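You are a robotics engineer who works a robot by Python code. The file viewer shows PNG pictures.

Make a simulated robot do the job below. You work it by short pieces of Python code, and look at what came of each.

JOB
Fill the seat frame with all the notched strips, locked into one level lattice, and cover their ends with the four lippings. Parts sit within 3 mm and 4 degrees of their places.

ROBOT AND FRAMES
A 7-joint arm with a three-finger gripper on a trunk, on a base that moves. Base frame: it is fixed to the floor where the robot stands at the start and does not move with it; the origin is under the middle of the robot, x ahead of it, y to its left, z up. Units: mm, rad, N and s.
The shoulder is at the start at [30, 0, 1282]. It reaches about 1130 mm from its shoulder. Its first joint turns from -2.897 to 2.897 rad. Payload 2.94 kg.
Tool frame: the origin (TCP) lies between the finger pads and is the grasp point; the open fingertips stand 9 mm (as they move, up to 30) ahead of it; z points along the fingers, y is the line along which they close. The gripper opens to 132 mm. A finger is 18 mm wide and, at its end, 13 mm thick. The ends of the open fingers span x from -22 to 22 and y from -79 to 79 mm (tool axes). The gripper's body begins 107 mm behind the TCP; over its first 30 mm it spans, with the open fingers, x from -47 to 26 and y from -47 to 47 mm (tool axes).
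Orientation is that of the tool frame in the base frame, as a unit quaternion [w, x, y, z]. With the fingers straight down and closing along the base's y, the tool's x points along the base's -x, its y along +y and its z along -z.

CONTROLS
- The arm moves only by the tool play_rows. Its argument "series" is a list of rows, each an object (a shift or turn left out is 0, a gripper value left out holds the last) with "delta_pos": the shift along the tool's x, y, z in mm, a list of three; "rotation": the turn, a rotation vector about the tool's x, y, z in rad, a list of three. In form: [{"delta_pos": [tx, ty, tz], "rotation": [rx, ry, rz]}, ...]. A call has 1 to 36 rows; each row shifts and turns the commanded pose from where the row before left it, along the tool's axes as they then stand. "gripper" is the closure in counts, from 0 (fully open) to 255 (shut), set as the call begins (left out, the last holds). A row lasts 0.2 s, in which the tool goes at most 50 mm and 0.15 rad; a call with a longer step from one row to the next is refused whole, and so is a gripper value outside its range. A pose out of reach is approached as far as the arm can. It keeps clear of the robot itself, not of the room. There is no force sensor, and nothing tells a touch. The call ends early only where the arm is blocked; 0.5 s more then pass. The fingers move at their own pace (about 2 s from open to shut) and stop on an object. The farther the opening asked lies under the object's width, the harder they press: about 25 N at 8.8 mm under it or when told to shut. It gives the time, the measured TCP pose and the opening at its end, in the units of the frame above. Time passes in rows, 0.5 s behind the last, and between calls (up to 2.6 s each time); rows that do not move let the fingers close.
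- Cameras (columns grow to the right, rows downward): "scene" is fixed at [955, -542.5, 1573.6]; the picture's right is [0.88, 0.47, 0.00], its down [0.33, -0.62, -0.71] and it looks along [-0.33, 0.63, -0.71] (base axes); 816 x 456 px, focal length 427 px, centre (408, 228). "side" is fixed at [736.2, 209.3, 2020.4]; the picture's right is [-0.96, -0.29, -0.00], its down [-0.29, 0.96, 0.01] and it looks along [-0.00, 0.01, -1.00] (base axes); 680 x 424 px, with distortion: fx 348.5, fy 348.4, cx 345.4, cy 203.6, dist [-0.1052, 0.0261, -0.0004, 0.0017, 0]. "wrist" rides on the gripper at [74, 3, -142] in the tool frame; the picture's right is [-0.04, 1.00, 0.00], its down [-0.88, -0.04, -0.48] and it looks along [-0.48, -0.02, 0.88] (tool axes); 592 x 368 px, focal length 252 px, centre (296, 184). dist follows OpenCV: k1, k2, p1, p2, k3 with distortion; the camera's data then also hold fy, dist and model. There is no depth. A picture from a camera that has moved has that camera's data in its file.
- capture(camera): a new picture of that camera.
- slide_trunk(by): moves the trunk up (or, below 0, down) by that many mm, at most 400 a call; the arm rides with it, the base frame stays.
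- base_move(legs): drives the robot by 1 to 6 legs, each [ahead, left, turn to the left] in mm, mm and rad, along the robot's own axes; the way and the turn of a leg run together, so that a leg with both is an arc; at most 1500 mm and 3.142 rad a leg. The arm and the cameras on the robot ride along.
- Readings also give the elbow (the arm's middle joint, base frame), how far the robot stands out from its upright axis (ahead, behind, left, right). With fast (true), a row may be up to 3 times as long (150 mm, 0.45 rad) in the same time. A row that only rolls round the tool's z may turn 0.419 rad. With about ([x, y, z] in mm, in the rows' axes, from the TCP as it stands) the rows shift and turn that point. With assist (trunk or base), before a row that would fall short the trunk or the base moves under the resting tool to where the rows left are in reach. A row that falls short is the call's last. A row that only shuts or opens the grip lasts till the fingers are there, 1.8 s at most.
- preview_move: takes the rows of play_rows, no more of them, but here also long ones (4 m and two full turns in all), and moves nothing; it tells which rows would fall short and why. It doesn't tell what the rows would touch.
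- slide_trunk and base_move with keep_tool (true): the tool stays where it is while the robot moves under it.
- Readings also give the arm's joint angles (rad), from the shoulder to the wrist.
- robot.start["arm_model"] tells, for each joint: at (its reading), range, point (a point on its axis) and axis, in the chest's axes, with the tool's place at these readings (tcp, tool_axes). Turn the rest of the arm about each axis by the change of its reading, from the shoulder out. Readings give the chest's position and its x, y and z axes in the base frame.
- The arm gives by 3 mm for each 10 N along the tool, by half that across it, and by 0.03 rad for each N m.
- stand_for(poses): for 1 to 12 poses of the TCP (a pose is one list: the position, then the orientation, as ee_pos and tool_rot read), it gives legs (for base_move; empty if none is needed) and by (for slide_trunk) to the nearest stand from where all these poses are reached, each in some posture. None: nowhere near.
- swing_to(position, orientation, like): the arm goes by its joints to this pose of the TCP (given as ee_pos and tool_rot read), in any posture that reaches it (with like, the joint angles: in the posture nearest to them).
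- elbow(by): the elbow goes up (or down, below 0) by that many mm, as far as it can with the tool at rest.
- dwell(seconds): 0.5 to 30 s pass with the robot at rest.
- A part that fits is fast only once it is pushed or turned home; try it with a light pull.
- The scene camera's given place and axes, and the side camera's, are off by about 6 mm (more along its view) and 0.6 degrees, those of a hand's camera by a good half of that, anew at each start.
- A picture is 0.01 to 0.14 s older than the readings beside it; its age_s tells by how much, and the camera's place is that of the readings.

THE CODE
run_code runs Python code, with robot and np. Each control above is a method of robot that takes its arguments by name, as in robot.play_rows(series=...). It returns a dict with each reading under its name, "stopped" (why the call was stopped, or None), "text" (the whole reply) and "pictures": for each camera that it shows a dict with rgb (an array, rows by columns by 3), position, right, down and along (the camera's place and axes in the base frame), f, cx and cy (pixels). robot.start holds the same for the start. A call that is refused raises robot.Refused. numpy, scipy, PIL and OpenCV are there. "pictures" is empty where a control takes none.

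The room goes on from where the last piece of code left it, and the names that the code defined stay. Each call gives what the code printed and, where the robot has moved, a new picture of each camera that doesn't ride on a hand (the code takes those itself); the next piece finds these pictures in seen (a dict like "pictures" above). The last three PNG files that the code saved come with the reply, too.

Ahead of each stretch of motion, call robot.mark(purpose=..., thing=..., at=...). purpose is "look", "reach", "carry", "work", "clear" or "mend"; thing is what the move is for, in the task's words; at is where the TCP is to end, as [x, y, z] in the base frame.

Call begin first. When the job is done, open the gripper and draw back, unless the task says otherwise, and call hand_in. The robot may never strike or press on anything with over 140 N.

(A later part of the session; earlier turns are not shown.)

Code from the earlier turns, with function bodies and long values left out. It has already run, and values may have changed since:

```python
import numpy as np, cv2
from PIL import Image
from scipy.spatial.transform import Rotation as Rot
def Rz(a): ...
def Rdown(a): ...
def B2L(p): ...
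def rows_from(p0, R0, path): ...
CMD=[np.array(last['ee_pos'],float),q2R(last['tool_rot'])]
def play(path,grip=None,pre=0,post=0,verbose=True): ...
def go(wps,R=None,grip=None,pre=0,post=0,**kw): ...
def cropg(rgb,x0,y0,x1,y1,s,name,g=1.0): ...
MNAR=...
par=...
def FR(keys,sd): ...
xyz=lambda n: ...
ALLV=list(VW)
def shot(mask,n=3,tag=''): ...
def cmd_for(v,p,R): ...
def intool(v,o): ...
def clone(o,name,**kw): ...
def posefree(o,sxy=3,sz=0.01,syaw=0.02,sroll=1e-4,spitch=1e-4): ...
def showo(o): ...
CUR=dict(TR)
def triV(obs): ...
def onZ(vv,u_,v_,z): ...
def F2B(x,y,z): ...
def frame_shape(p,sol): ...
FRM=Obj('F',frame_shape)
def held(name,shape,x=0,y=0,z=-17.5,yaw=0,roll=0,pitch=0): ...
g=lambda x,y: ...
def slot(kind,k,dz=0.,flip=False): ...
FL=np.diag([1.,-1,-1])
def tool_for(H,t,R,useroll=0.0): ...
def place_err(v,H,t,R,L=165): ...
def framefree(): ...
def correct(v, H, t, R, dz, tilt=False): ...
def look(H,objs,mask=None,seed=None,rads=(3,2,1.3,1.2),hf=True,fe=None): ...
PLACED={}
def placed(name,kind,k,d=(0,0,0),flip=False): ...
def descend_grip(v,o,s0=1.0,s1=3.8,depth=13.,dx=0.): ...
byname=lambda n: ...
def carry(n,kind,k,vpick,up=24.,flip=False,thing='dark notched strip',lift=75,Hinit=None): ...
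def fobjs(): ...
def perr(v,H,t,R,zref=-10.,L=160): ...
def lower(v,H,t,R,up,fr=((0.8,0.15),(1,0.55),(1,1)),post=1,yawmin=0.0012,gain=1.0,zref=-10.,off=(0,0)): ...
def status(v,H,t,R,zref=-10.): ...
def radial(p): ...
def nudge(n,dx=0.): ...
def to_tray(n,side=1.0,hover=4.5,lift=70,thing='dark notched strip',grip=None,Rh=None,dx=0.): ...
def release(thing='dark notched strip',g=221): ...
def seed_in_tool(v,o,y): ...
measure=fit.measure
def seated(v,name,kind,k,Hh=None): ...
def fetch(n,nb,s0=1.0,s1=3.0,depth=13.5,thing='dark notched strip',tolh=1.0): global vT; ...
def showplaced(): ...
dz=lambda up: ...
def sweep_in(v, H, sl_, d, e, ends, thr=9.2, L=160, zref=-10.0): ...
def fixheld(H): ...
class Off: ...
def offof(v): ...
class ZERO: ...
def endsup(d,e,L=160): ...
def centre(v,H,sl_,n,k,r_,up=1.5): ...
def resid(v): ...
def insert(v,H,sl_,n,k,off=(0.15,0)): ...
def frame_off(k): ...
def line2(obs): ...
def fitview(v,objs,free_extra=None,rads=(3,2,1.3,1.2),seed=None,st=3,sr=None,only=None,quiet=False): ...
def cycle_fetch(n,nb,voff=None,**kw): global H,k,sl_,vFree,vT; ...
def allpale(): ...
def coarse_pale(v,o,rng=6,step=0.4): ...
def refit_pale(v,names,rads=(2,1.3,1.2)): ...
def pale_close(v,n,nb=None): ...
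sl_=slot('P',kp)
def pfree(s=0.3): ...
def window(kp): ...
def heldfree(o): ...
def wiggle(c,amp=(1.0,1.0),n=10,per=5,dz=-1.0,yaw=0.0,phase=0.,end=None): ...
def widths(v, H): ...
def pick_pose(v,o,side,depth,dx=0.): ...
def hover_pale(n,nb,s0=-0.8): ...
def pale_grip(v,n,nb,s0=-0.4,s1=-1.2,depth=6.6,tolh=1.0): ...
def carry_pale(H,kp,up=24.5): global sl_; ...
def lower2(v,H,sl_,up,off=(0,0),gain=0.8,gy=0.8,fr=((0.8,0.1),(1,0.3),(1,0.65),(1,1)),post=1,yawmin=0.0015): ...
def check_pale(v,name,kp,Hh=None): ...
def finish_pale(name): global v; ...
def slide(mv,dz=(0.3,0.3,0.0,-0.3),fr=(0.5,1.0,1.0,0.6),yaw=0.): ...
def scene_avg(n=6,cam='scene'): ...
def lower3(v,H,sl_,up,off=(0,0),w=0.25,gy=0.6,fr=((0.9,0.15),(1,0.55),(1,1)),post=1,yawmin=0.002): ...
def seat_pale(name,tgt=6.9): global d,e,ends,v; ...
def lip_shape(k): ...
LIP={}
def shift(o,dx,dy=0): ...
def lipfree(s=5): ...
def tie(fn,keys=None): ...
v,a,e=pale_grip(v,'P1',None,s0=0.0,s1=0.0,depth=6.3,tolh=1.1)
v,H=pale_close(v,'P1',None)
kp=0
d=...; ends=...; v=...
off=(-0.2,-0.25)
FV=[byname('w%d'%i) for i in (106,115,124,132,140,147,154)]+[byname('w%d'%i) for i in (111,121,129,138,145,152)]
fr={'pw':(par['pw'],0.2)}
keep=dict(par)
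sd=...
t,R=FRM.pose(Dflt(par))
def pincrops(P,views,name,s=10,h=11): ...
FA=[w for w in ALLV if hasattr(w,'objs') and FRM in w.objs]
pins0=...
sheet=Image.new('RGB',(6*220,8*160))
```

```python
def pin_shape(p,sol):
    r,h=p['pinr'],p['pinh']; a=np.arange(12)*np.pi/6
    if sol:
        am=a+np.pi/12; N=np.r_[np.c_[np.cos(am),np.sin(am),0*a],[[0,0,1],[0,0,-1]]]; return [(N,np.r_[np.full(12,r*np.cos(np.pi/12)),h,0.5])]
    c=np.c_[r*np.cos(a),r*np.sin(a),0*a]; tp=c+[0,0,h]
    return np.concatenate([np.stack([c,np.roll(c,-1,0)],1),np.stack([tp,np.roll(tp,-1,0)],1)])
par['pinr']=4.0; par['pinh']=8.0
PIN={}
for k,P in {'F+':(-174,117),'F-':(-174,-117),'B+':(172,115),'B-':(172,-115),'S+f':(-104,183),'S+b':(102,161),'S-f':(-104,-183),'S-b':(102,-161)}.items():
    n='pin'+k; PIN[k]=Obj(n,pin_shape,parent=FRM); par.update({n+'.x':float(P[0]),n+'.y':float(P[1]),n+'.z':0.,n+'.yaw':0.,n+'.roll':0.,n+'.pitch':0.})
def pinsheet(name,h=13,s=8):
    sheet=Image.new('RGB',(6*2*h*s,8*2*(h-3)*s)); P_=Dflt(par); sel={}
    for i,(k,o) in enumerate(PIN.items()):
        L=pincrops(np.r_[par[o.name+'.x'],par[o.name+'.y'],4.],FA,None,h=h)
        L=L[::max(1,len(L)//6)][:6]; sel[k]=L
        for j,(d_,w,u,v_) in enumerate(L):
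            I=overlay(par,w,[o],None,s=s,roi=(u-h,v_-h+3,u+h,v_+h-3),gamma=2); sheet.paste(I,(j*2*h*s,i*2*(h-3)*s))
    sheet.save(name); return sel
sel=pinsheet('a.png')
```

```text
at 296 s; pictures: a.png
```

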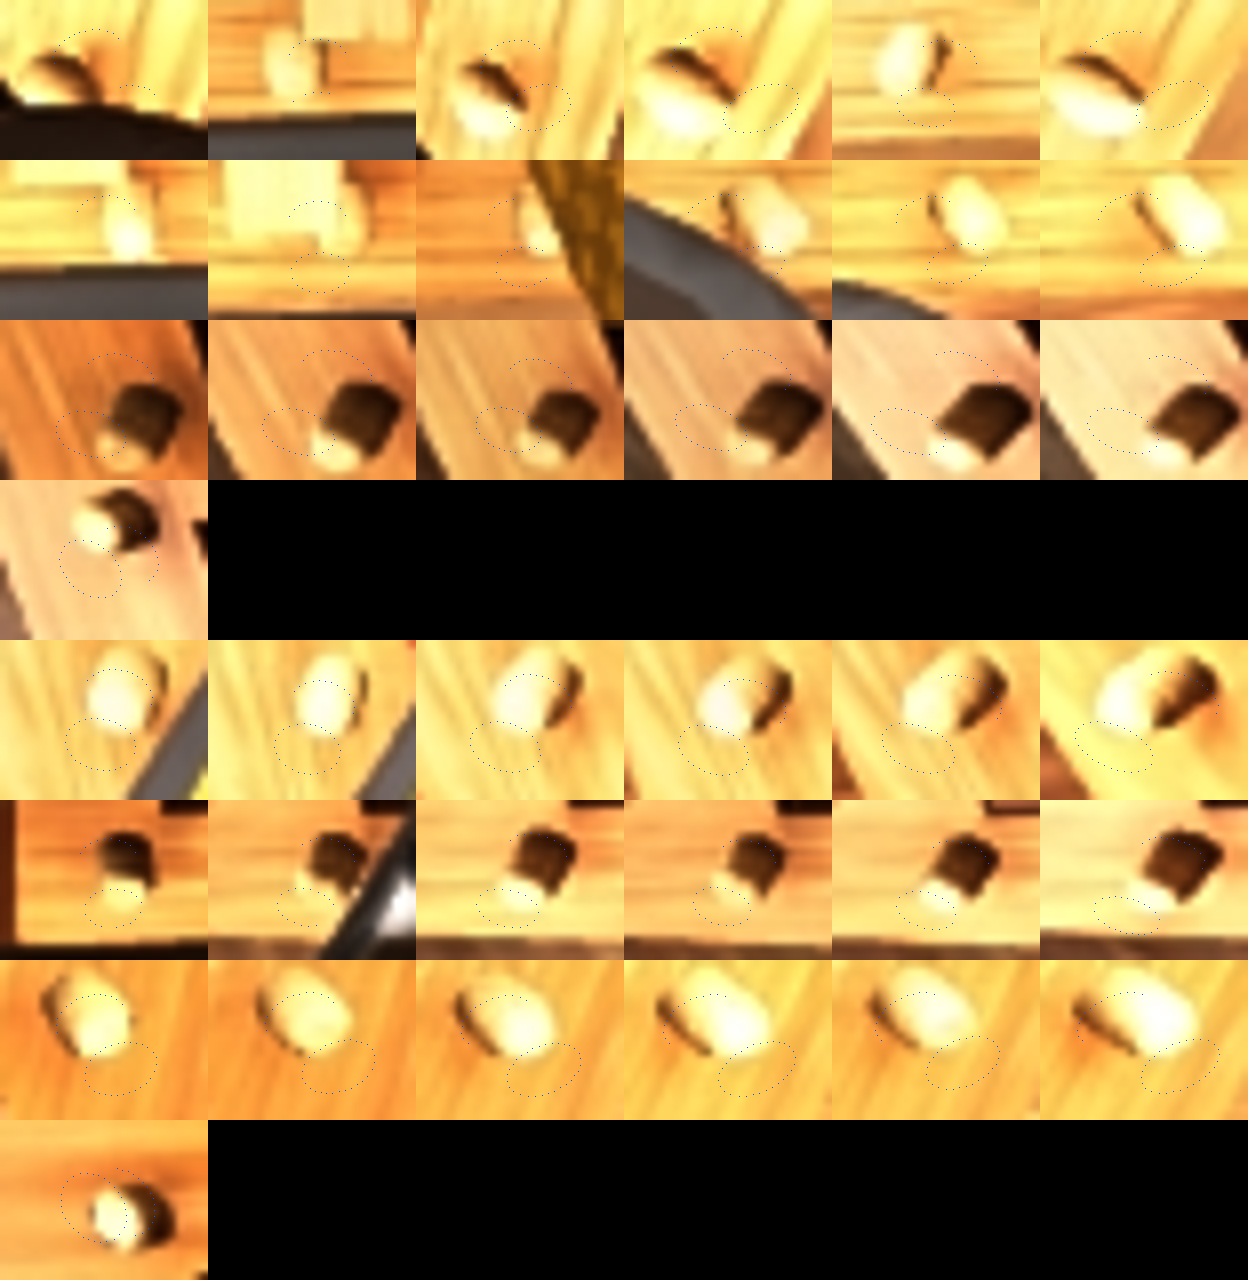

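```python
def pin_shape(p,sol):
    r,h,rt=p['pinr'],p['pinh'],p['pinrt']; a=np.arange(12)*np.pi/6
    if sol:
        am=a+np.pi/12; N=np.r_[np.c_[np.cos(am),np.sin(am),0*a+(r-rt)/h],[[0,0,1],[0,0,-1]]]; return [(N,np.r_[np.full(12,r*np.cos(np.pi/12)),h,0.5])]
    c=np.c_[np.cos(a),np.sin(a),0*a]; tp=c*rt+[0,0,h]; c=c*r
    return np.concatenate([np.stack([c,np.roll(c,-1,0)],1),np.stack([tp,np.roll(tp,-1,0)],1)])
par['pinrt']=3.0; par['pinh']=7.; par['pinr']=3.9
for k,P in {'F+':(-170,120),'F-':(-170,-120),'B+':(170,120),'B-':(170,-120),'S+f':(-99.5,180.4),'S+b':(99.5,159.5),'S-f':(-99.5,-180.4),'S-b':(99.5,-159.5)}.items():
    PIN[k].shape=pin_shape; par['pin'+k+'.x'],par['pin'+k+'.y']=map(float,P)
sel=pinsheet('a.png')
fr={'pinr':(3.9,1),'pinrt':(3,1),'pinh':(7,2)}
for k in PIN: fr.update(FR(['pin'+k+'.x','pin'+k+'.y'],2))
for rad in (2,1.5,1.2):
    G=[]
    for w in FA[::2]+[byname('w7')]: G+=measure(Dflt(par),w,[o for o in w.objs if o.held]+list(PIN.values()),rad=rad,only=list(PIN.values()),sub=1,thr=8,clear=1.5)
    sd,k,s=solve(par,G,fr,iters=2); print(k,s)
print({a:round(par[a],2) for a in fr})
sel=pinsheet('b.png')
```

```text
2380 0.29619576383758783
2117 0.2660322290684548
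2015 0.24460805380228562
{'pinr': 3.8, 'pinrt': 2.7, 'pinh': 6.88, 'pinF+.x': -170.01, 'pinF+.y': 119.91, 'pinF-.x': -170.41, 'pinF-.y': -119.99, 'pinB+.x': 170.06, 'pinB+.y': 120.02, 'pinB-.x': 169.93, 'pinB-.y': -120.01, 'pinS+f.x': -100.12, 'pinS+f.y': 180.54, 'pinS+b.x': 99.93, 'pinS+b.y': 159.51, 'pinS-f.x': -100.32, 'pinS-f.y': -180.49, 'pinS-b.x': 99.78, 'pinS-b.y': -159.5}
at 296 s; pictures: a.png, b.png
```

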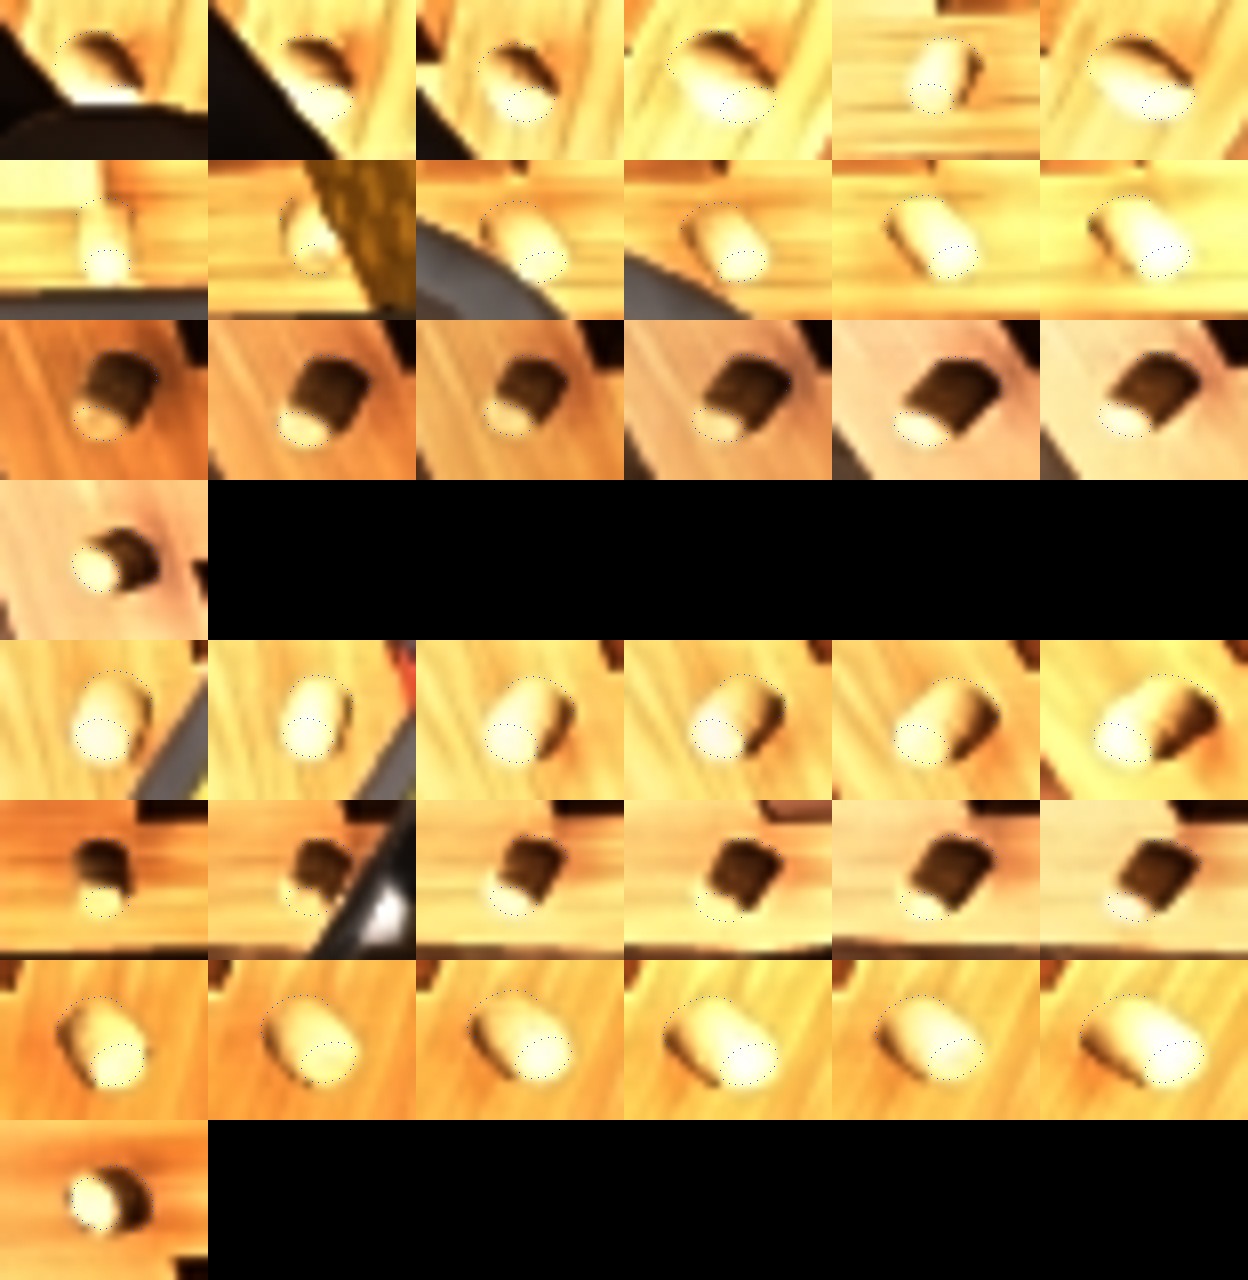

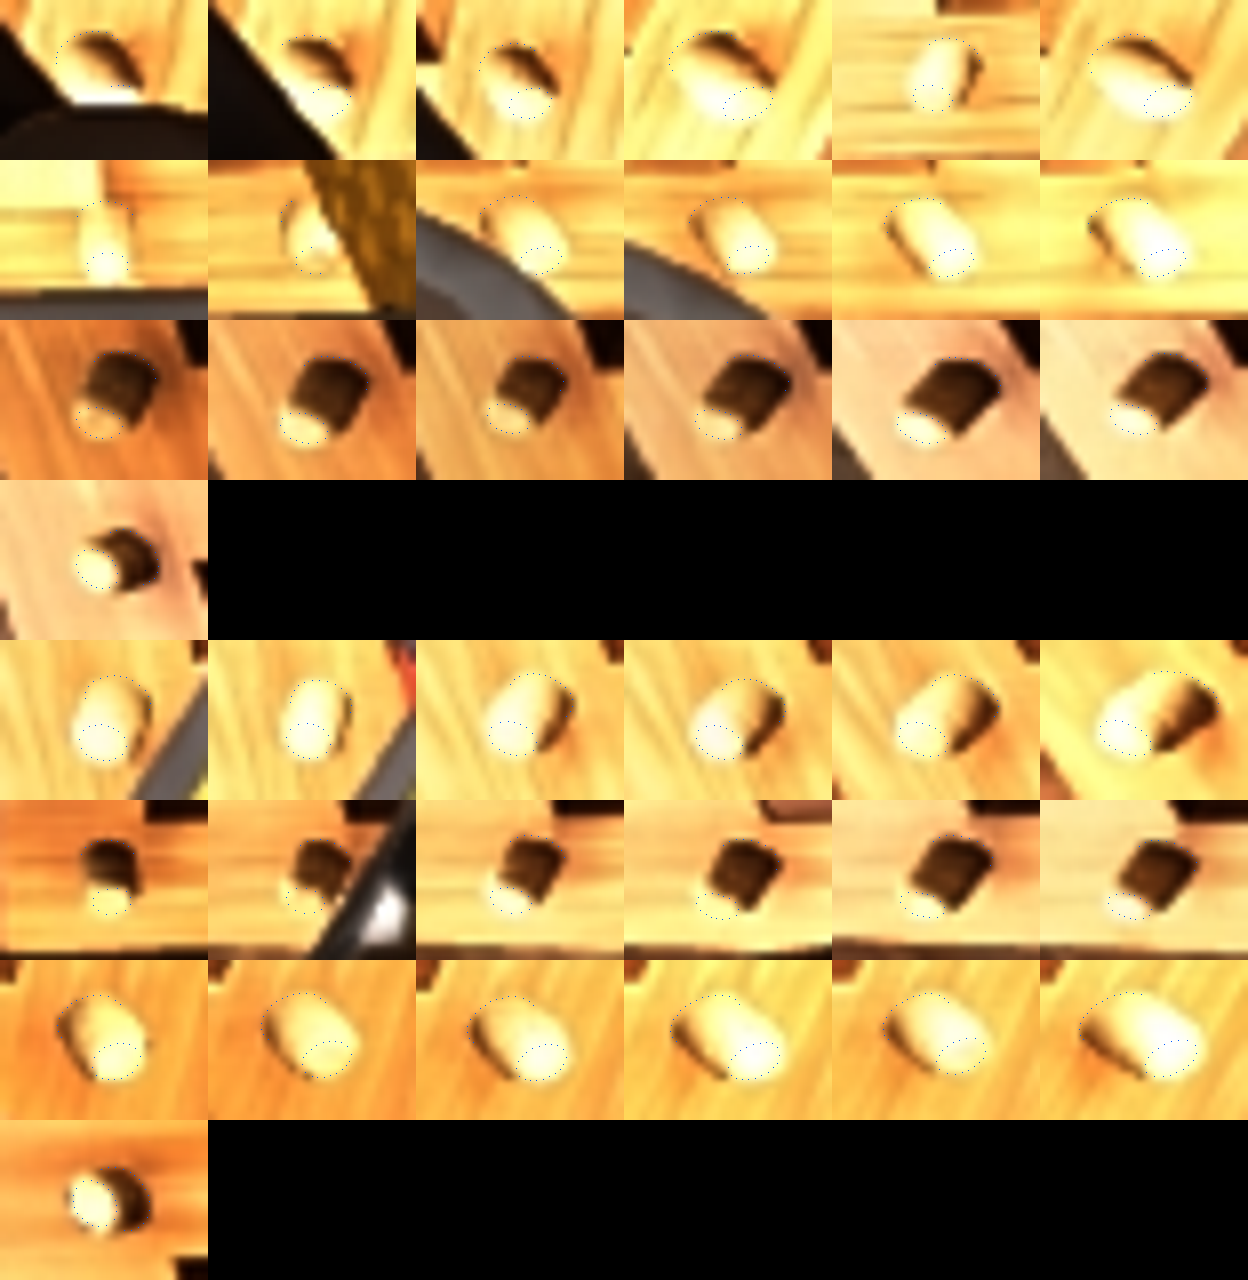

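```python
for k,P in {'F+':(-170,120),'F-':(-170,-120),'B+':(170,120),'B-':(170,-120),'S+f':(-100,180.5),'S+b':(100,159.5),'S-f':(-100,-180.5),'S-b':(100,-159.5)}.items():
    par['pin'+k+'.x'],par['pin'+k+'.y']=map(float,P)
TH=np.arctan(0.105)
LSLOT={'L1':((0,-170),TH),'L2':((0,170),-TH),'LB':((170,0),np.pi/2),'LF':((-170,0),np.pi/2)}
def lslot(k,flip=False):
    t,R=FRM.pose(Dflt(par)); (x,y),a=LSLOT[k]; return t+R@np.array([x,y,12.]),R@Rz(a+(np.pi if flip else 0))
print([(j['range']) for j in robot.start['arm_model']['joints']] if 'joints' in robot.start['arm_model'] else robot.start['arm_model'])
w=byname('w150'); overlay(par,w,w.objs,'a.png',s=2.4,gamma=1.3)
for k,fl in (('L1',False),('L1',True),('L2',False),('LB',True),('LF',True)):
    t,R=lslot(k,fl); p=t+[0,0,22]; Rt=R@FL
    r=robot.preview_move(series=rows_from(CMD[0],CMD[1],[(CMD[0]+[0,0,50],CMD[1]),(p+[0,0,40],Rz(-1.0)@CMD[1] if fl else Rt),(p,Rt)]))
    print(k,fl,p.round(),r['text'][:300])
```

```text
{'at': [0.61645, 0.24801, 0.39933, 1.84569, 0.00209, 0.6463, -0.61802], 'range': [[-2.86234, 2.86234], [-1.46608, 2.05949], [-0.45379, 1.65806], [0.03491, 2.56563], [-2.86234, 2.86234], [-2.00713, 2.00713], [-3.00197, 3.00197]], 'point': [[25.9, 1.4, -176.8], [25.3, 1.6, 1.2], [69.2, -29.8, 218.1], [205.8, -126.7, 372.1], [298.2, -192.1, 292.3], [437.4, -290.4, 69.2], [437.8, -290.5, -0.8]], 'axis': [[0.0037, -0.0013, -1.0], [0.5781, 0.8159, 0.0011], [0.5781, 0.8159, 0.0011], [0.5781, 0.8159, 0.0011], [0.4958, -0.3502, -0.7947], [0.5795, 0.815, 0.0023], [0.0062, -0.0016, -1.0]], 'slides': [False, False, False, False, False, False, False], 'tcp': [439.0, -290.9, -198.7], 'tool_axes': [[-1.0, 0.0, -0.0062], [0.0, 1.0, -0.0016], [0.0062, -0.0016, -1.0]]}
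L1 False [673. 381. 837.] every row is in reach
L1 True [673. 381. 837.] every row is in reach
L2 False [639. 719. 837.] every row is in reach
LB True [825. 567. 837.] every row is in reach
LF True [487. 533. 837.] every row is in reach
at 296 s; pictures: scene, side, a.png
```

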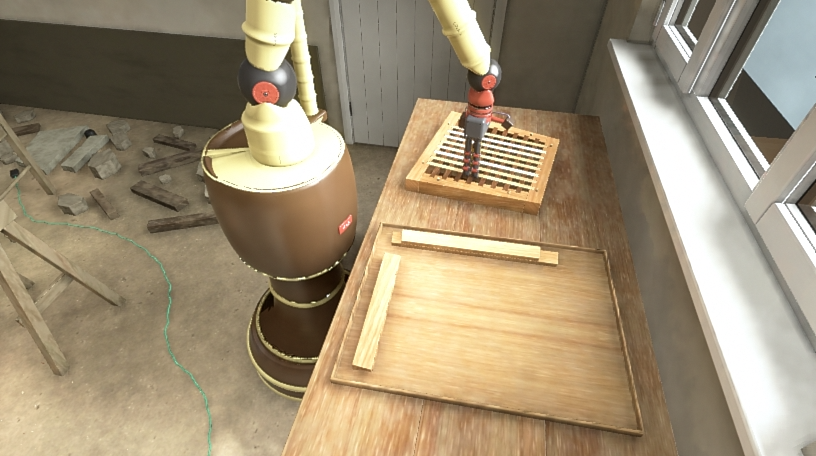

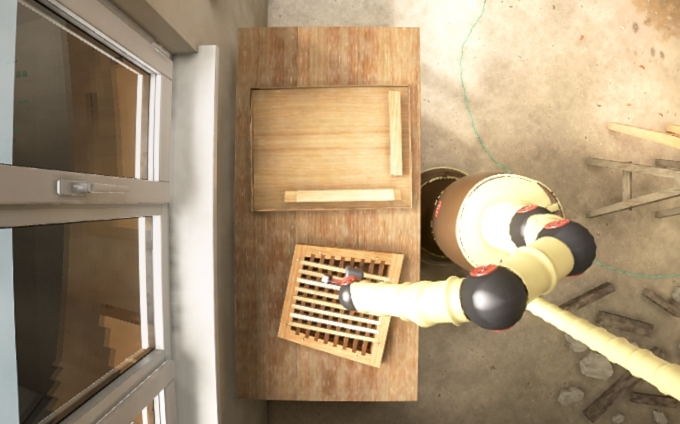

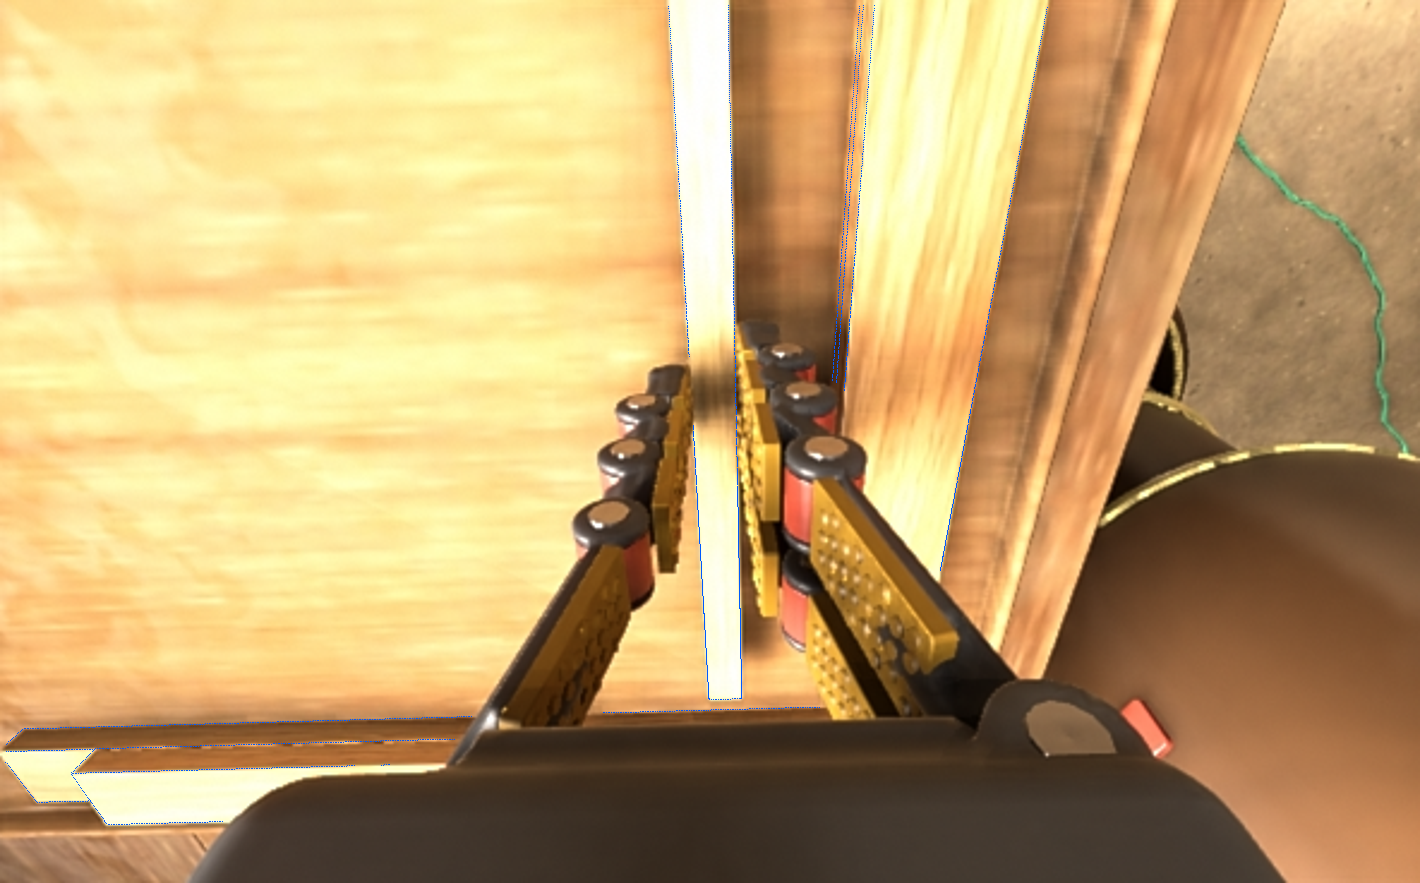

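```python
f_=lambda u,v_,z:B2L(onZ(w,(u+.5)/2.4-.5,(v_+.5)/2.4-.5,z)).round(1)
print(f_(1080,250,764.4),f_(1105,250,774),f_(1127,250,774),f_(30,812,764.4),f_(30,832,774))
w2=byname('w108'); print(B2L(onZ(w2,420+650/8,220+750/8,764.4)),B2L(onZ(w2,420+650/8,220+822/8,774)))
for k,o in LIP.items(): print(k,B2L(o.pose(Dflt(par))[0]).round(2))
Image.fromarray((MNAR*255).astype(np.uint8)).save('b.png')
```

```text
[ 528.  -284.3  764.4] [ 526.4 -286.1  774. ] [ 519.9 -285.9  774. ] [1016.1   -5.7  764.4] [1007.4   -4.2  774. ]
[545.80191499 -10.82496858 764.4       ] [551.78280537  -8.32946223 774.        ]
LB [764.83 -54.96 788.09]
LF [775.15 -54.56 776.16]
L1 [ 582.94 -274.52  787.68]
L2 [ 581.68 -270.44  775.86]
at 296 s; pictures: b.png
```

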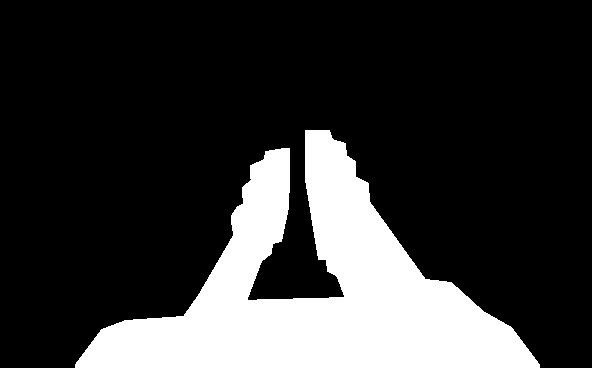

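```python
vT=Off((0.3,-2.2,0.4),(0.0035,0,0.002))
def to_lip(k,dx,flip=False,hover=9.,grip=158,lift=60):
    t,R=CUR[k].pose(Dflt(par)); yaw=par[CUR[k].name+'.yaw']+(np.pi if flip else 0)
    p_,R_=cmd_for(vT,t+Rz(yaw)@[dx,0,0]+[0,0,31+hover],Rdown(yaw))
    robot.mark(purpose='reach',thing='lipping',at=[float(a) for a in p_-[0,0,hover+9]])
    p0=CMD[0].copy(); zc=max(p0[2]+lift,p_[2]+55)
    return go([np.r_[p0[:2],zc],np.r_[p_[:2],zc-10],p_],R_,grip=grip,post=2,blend=[35,35],acc=14,vend=7,rot_span=(0.08,0.8))
to_lip('L1',-14)
v=shot(MNAR); cropg(v.img,0,0,592,368,2,'a.png',g=1.2)
```

```text
rows 20 t 301.1 stopped None pos [636.8, -67.0, 824.5] err [ 2.2 -1.5 -2.8] rot err [-0.0014  0.0035 -0.0025] gap 50.2
at 301 s; pictures: scene, side, a.png
```

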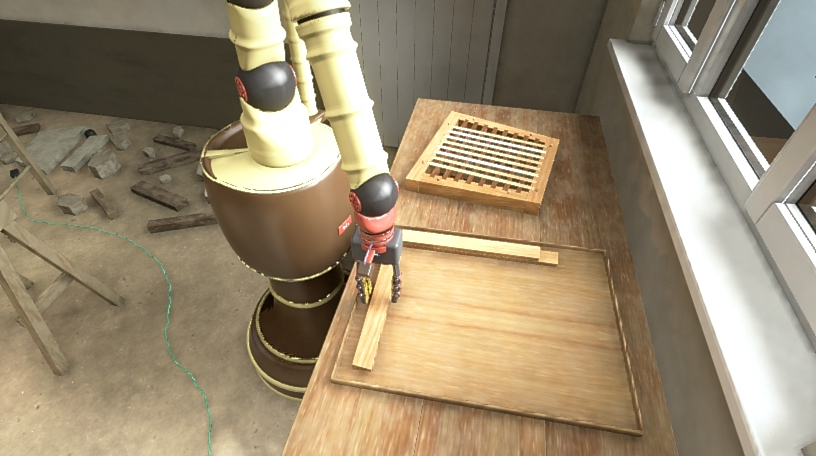

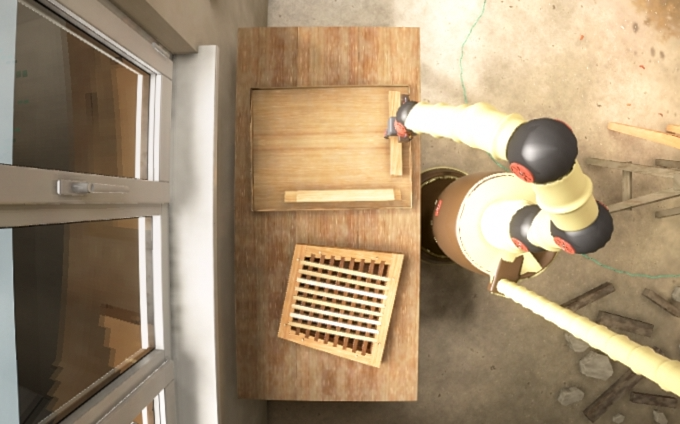

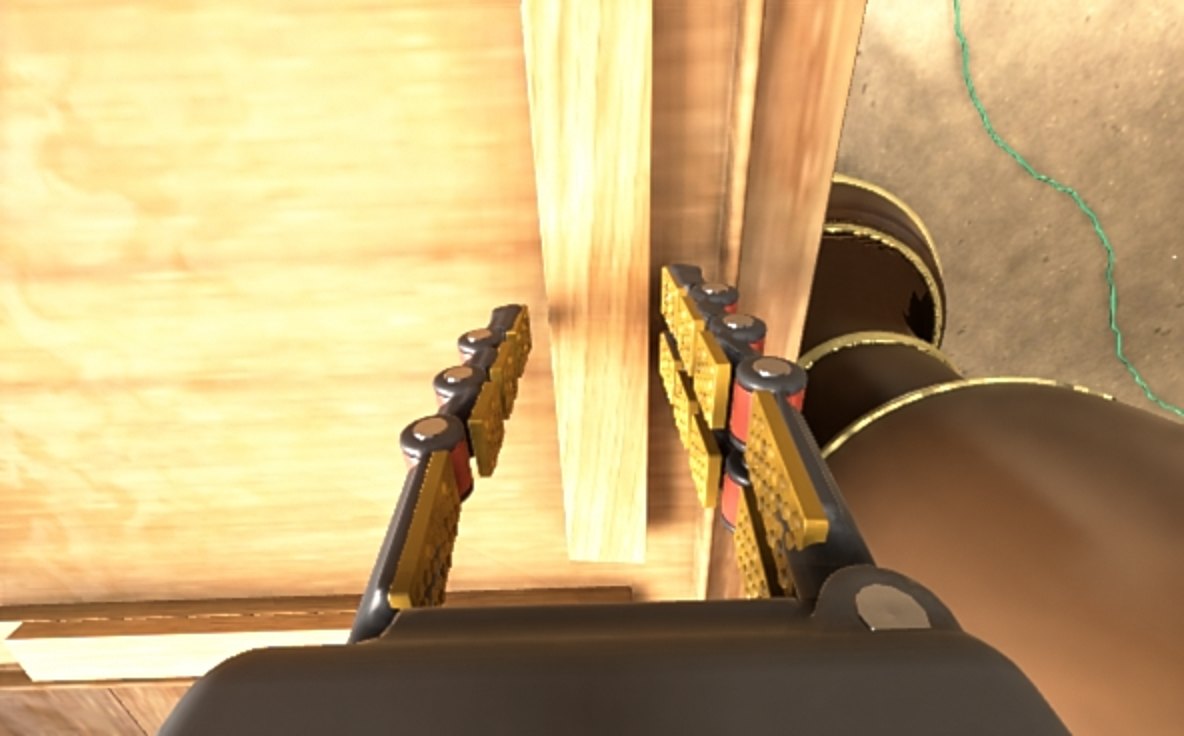

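```python
LFI=np.array([(492,308),(528,303),(531,345),(515,400),(497,470),(480,478),(470,495),(460,510),(446,605),(398,612),(385,640),(348,645),(410,470),(400,438),(410,420),(435,412),(434,380),(445,366),(462,362),(458,340),(470,329),(490,326)])/2
RFI=np.array([(662,266),(698,264),(704,280),(735,284),(740,310),(765,322),(767,354),(800,362),(807,385),(803,412),(872,566),(830,578),(800,600),(745,600),(735,532),(722,525),(720,506),(705,508),(690,455),(673,420),(658,375),(660,320)])/2
BOD=np.array([(160,736),(200,680),(250,650),(348,644),(385,638),(398,610),(800,597),(820,590),(835,572),(870,563),(905,570),(940,595),(960,630),(1010,660),(1072,736)])/2
M50=polymask([LFI,RFI,BOD],dil=2); v.mask=M50
fitview(v,list(CUR.values()),seed=ZERO,rads=(4,3,2,1.3,1.2)); print(intool(v,CUR['L1']))
overlay(par,v,list(CUR.values()),'a.png',s=2,gamma=1.5)
w=byname('w148')
A=Image.new('RGB',(1400,800))
for j,(im,x0) in enumerate(((w.img,248),(v.img,225))):
    A.paste(Image.fromarray(im[145:195,x0:x0+44].astype(np.uint8)).resize((44*8,400),Image.BICUBIC),(j*352,0))
for j,(im,x0) in enumerate(((w.img,304),(v.img,327))):
    A.paste(Image.fromarray(im[125:175,x0:x0+44].astype(np.uint8)).resize((44*8,400),Image.BICUBIC),(j*352,400))
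A.crop((0,0,704,800)).resize((1408,1600),Image.BICUBIC).save('b.png')
```

```text
w155 n 687 rms 0.222 true-given [-0.64 -1.06  1.88] [-0.0004 -0.0014  0.0006] true-cmd [ 1.72 -2.84 -1.54] [-0.0027 -0.0028 -0.0001]
(array([ 12.68904846,  -1.14730758, -38.14301067]), array([ 0.00206069,  0.00671437, -0.00073234]))
at 301 s; pictures: a.png, b.png
```

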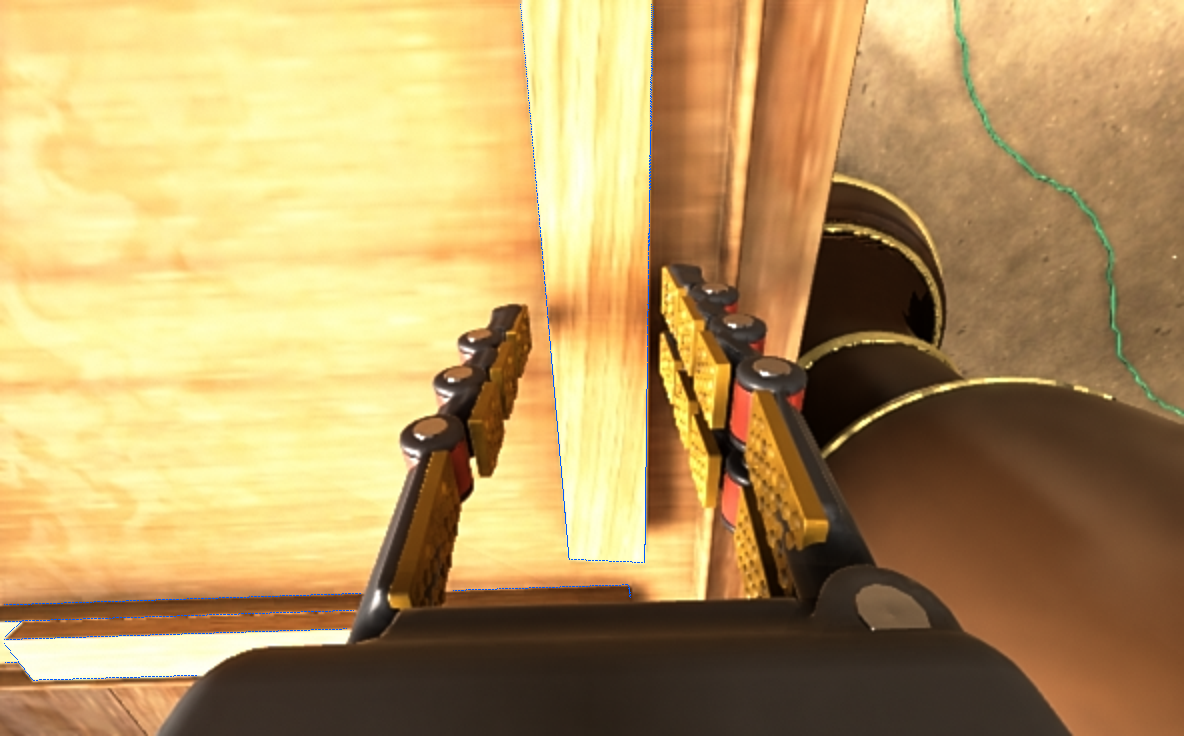

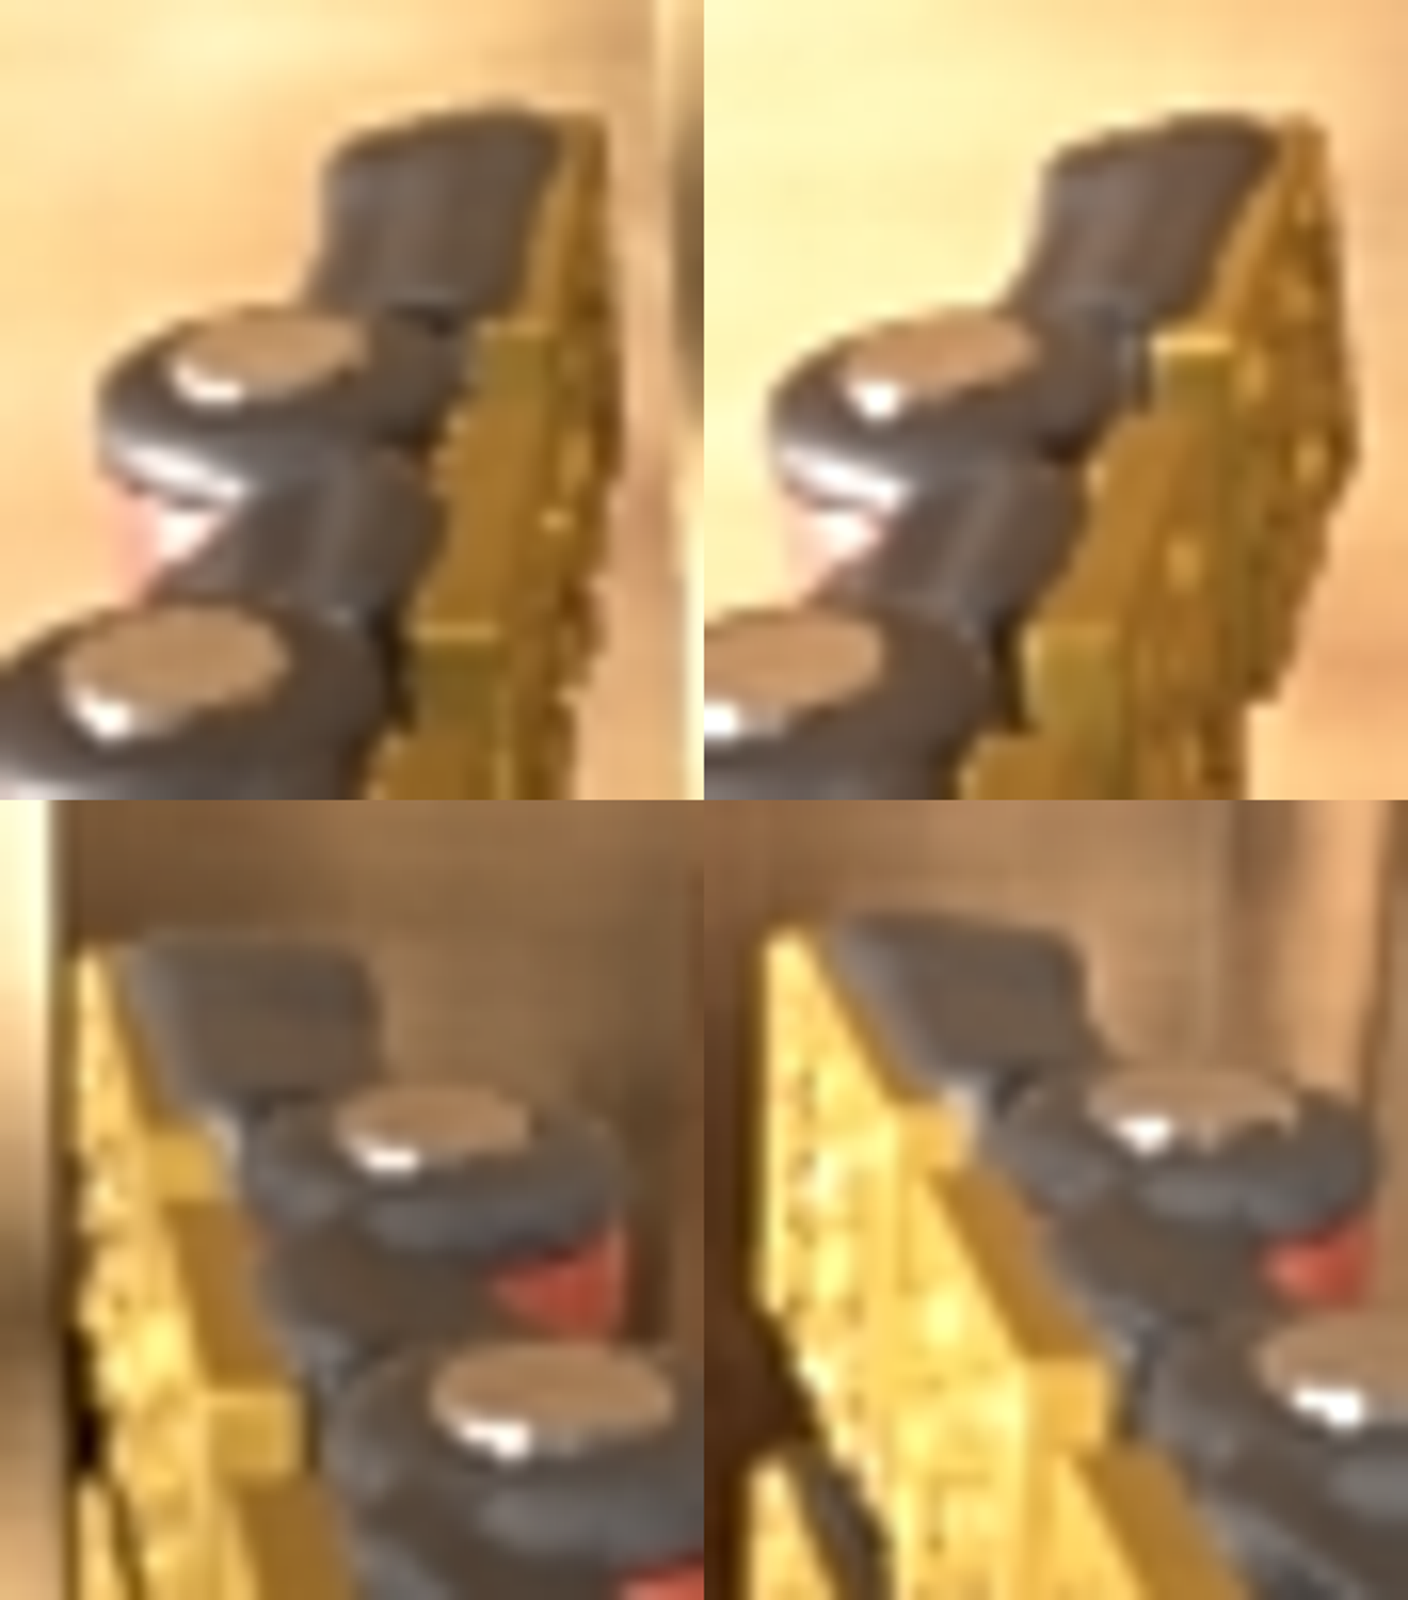

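```python
TIPL=32.0
def lip_in(v,o,flip=False):
    p=Dflt(par); pt,Rt=v.tool(p); t,R=o.pose(p,v); Rf=Rt@FL
    if flip: R=R@Rz(np.pi)
    return Rf.T@(t-pt),Rot.from_matrix(Rf.T@R).as_euler('ZYX')
def lip_down(v,k,dx,flip=False,depth=8.0,objs=None):
    o=CUR[k]; t,R=o.pose(Dflt(par)); pt,Rt=v.tool(Dflt(par)); a,e=lip_in(v,o,flip)
    if flip: R=R@Rz(np.pi)
    des=t+R@[dx,-0.25,0]+[0,0,TIPL-depth]; dp=des-pt
    R_=Rz(0.7*e[0])@v.cmd[1] if abs(e[0])>0.004 else v.cmd[1]
    play([(v.cmd[0]+dp*np.array([s,s,b]),R_) for s,b in ((0.7,0.3),(0.9,0.72),(0.9,1))],post=1)
    v=look(None,objs or list(CUR.values()),M50,rads=(3,2,1.3,1.2)); a,e=lip_in(v,o,flip); print('  astride',a.round(2),e.round(4)); return v,a,e
v,a,e=lip_down(v,'L1',-14,depth=7.6)
overlay(par,v,list(CUR.values()),'a.png',s=2,gamma=1.5)
S=scene_avg(); cropg(S,335,270,425,330,12,'b.png')
```

```text
rows 4 t 302.0 stopped None pos [633.2, -66.3, 810.9] err [ 0.1 -1.3 -2.7] rot err [-0.0014  0.0035 -0.0025] gap 50.2
w156 n 622 rms 0.254 true-given [ 0.41 -1.47  2.09] [ 0.0012 -0.0017  0.0007] true-cmd [-0.   -3.04 -0.01] [-0.0009 -0.0006  0.0003]
  astride [ 14.13   1.85 -25.99] [0.0017 0.0044 0.0008]
at 302 s; pictures: scene, side, a.png, b.png
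```

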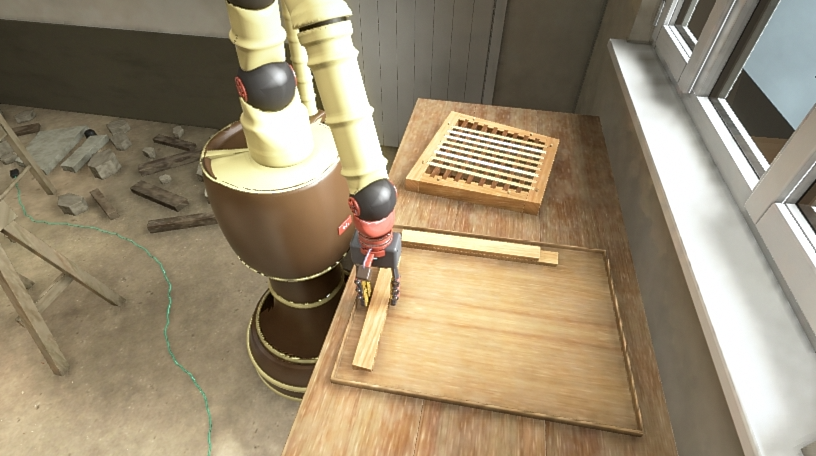

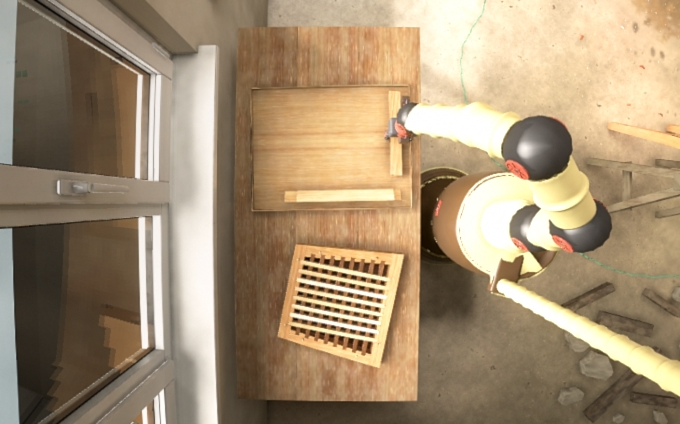

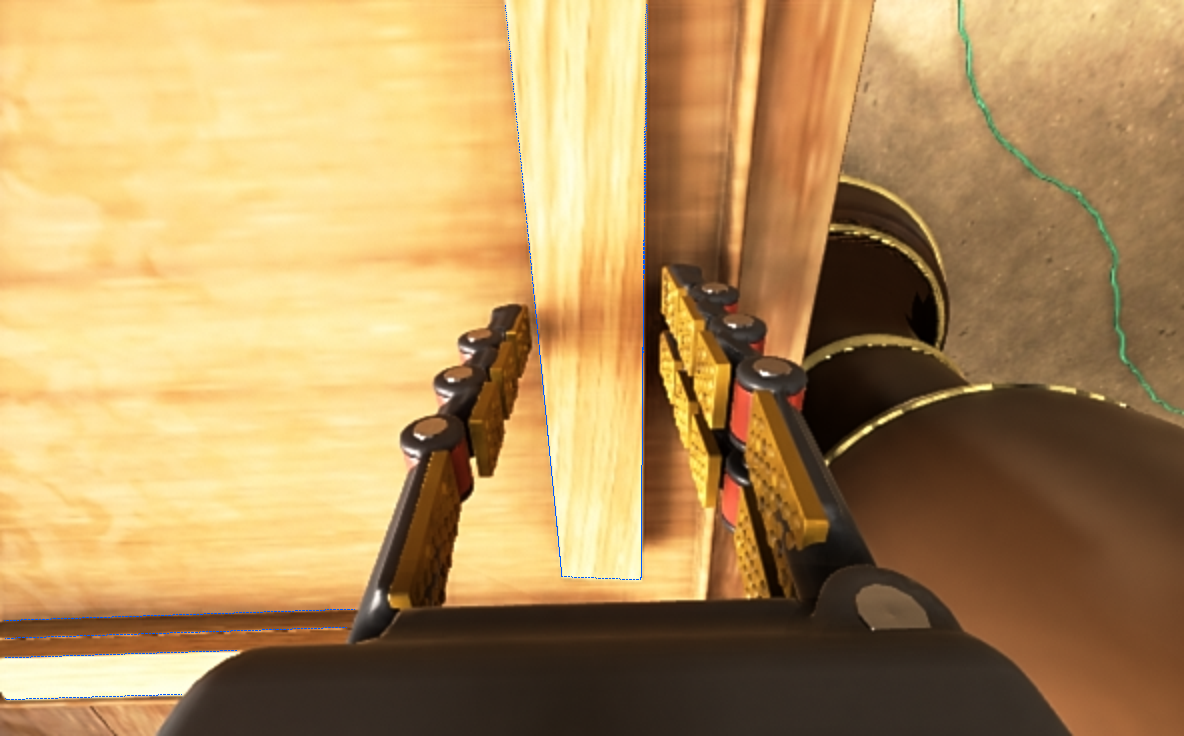

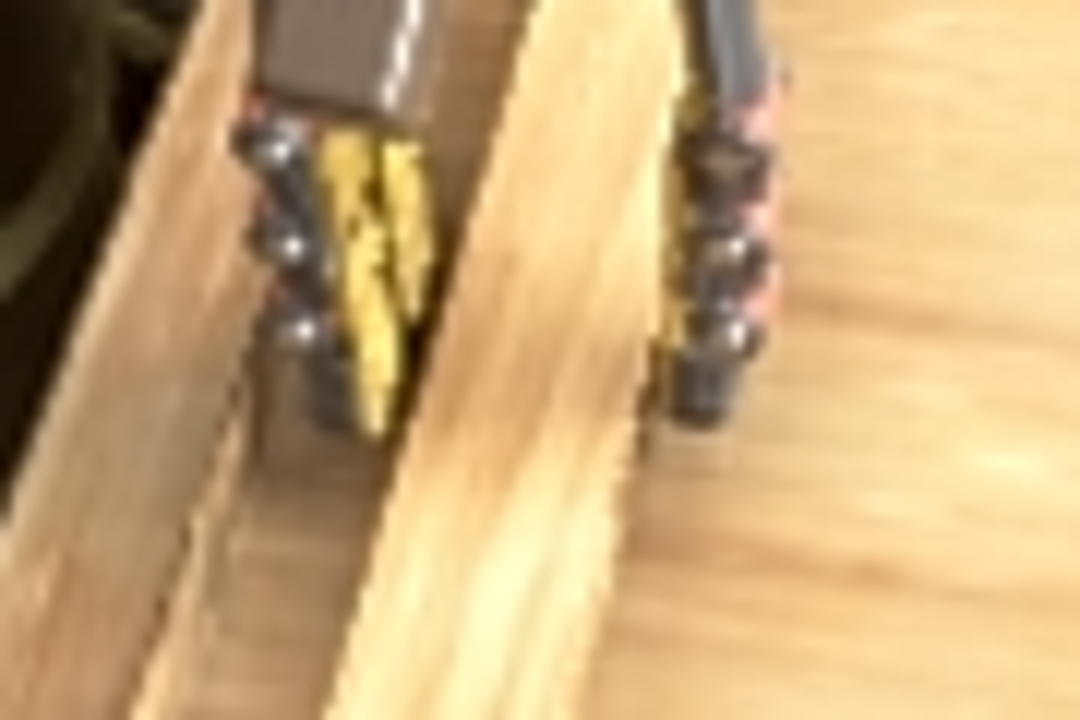

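```python
Rf=CMD[1]@FL
play([(CMD[0]+Rf@[0,0.9,-2.2],CMD[1])],post=0)
play([],grip=255,pre=1)
M40=polymask([LFI+[7,0],LFI+[5,0],RFI-[7,0],RFI-[5,0],BOD],dil=2)
vp=v; v=shot(M40); fitview(v,list(CUR.values()),seed=vp,rads=(3,2),only=[CUR['LB'],CUR['LF']])
o=nudge('L1'); seed_in_tool(v,o,0.25)
fitview(v,list(CUR.values()),posefree(o,2,0.01,0.01,0.02),rads=(3,2,1.3,1.2)); print(lip_in(v,o))
overlay(par,v,list(CUR.values()),'a.png',s=2,gamma=1.5)
```

```text
rows 1 t 302.6 stopped None pos [634.6, -65.9, 809.9] err [ 0.7 -1.2 -1.5] rot err [-0.0014  0.0035 -0.0025] gap 50.2
rows 1 t 304.0 stopped None pos [633.7, -66.6, 809.6] err [-0.2 -1.9 -1.8] rot err [ 0.0031  0.0028 -0.0025] gap 39.6
w157 n 270 rms 0.292 true-given [-0.16  0.46  0.04] [ 0.0002 -0.0004  0.0004] true-cmd [-1.09 -0.63 -2.24] [ 0.0033 -0.0014 -0.0006]
w157 n 578 rms 0.247 true-given [ 0.16 -0.57  1.06] [-0.0009 -0.0002  0.0006] true-cmd [-0.76 -1.67 -1.21] [ 0.0022 -0.0013 -0.0004]
(array([ 13.9371169 ,   0.30042603, -22.55078955]), array([0.00242625, 0.00159251, 0.00279192]))
at 304 s; pictures: scene, side, a.png
```

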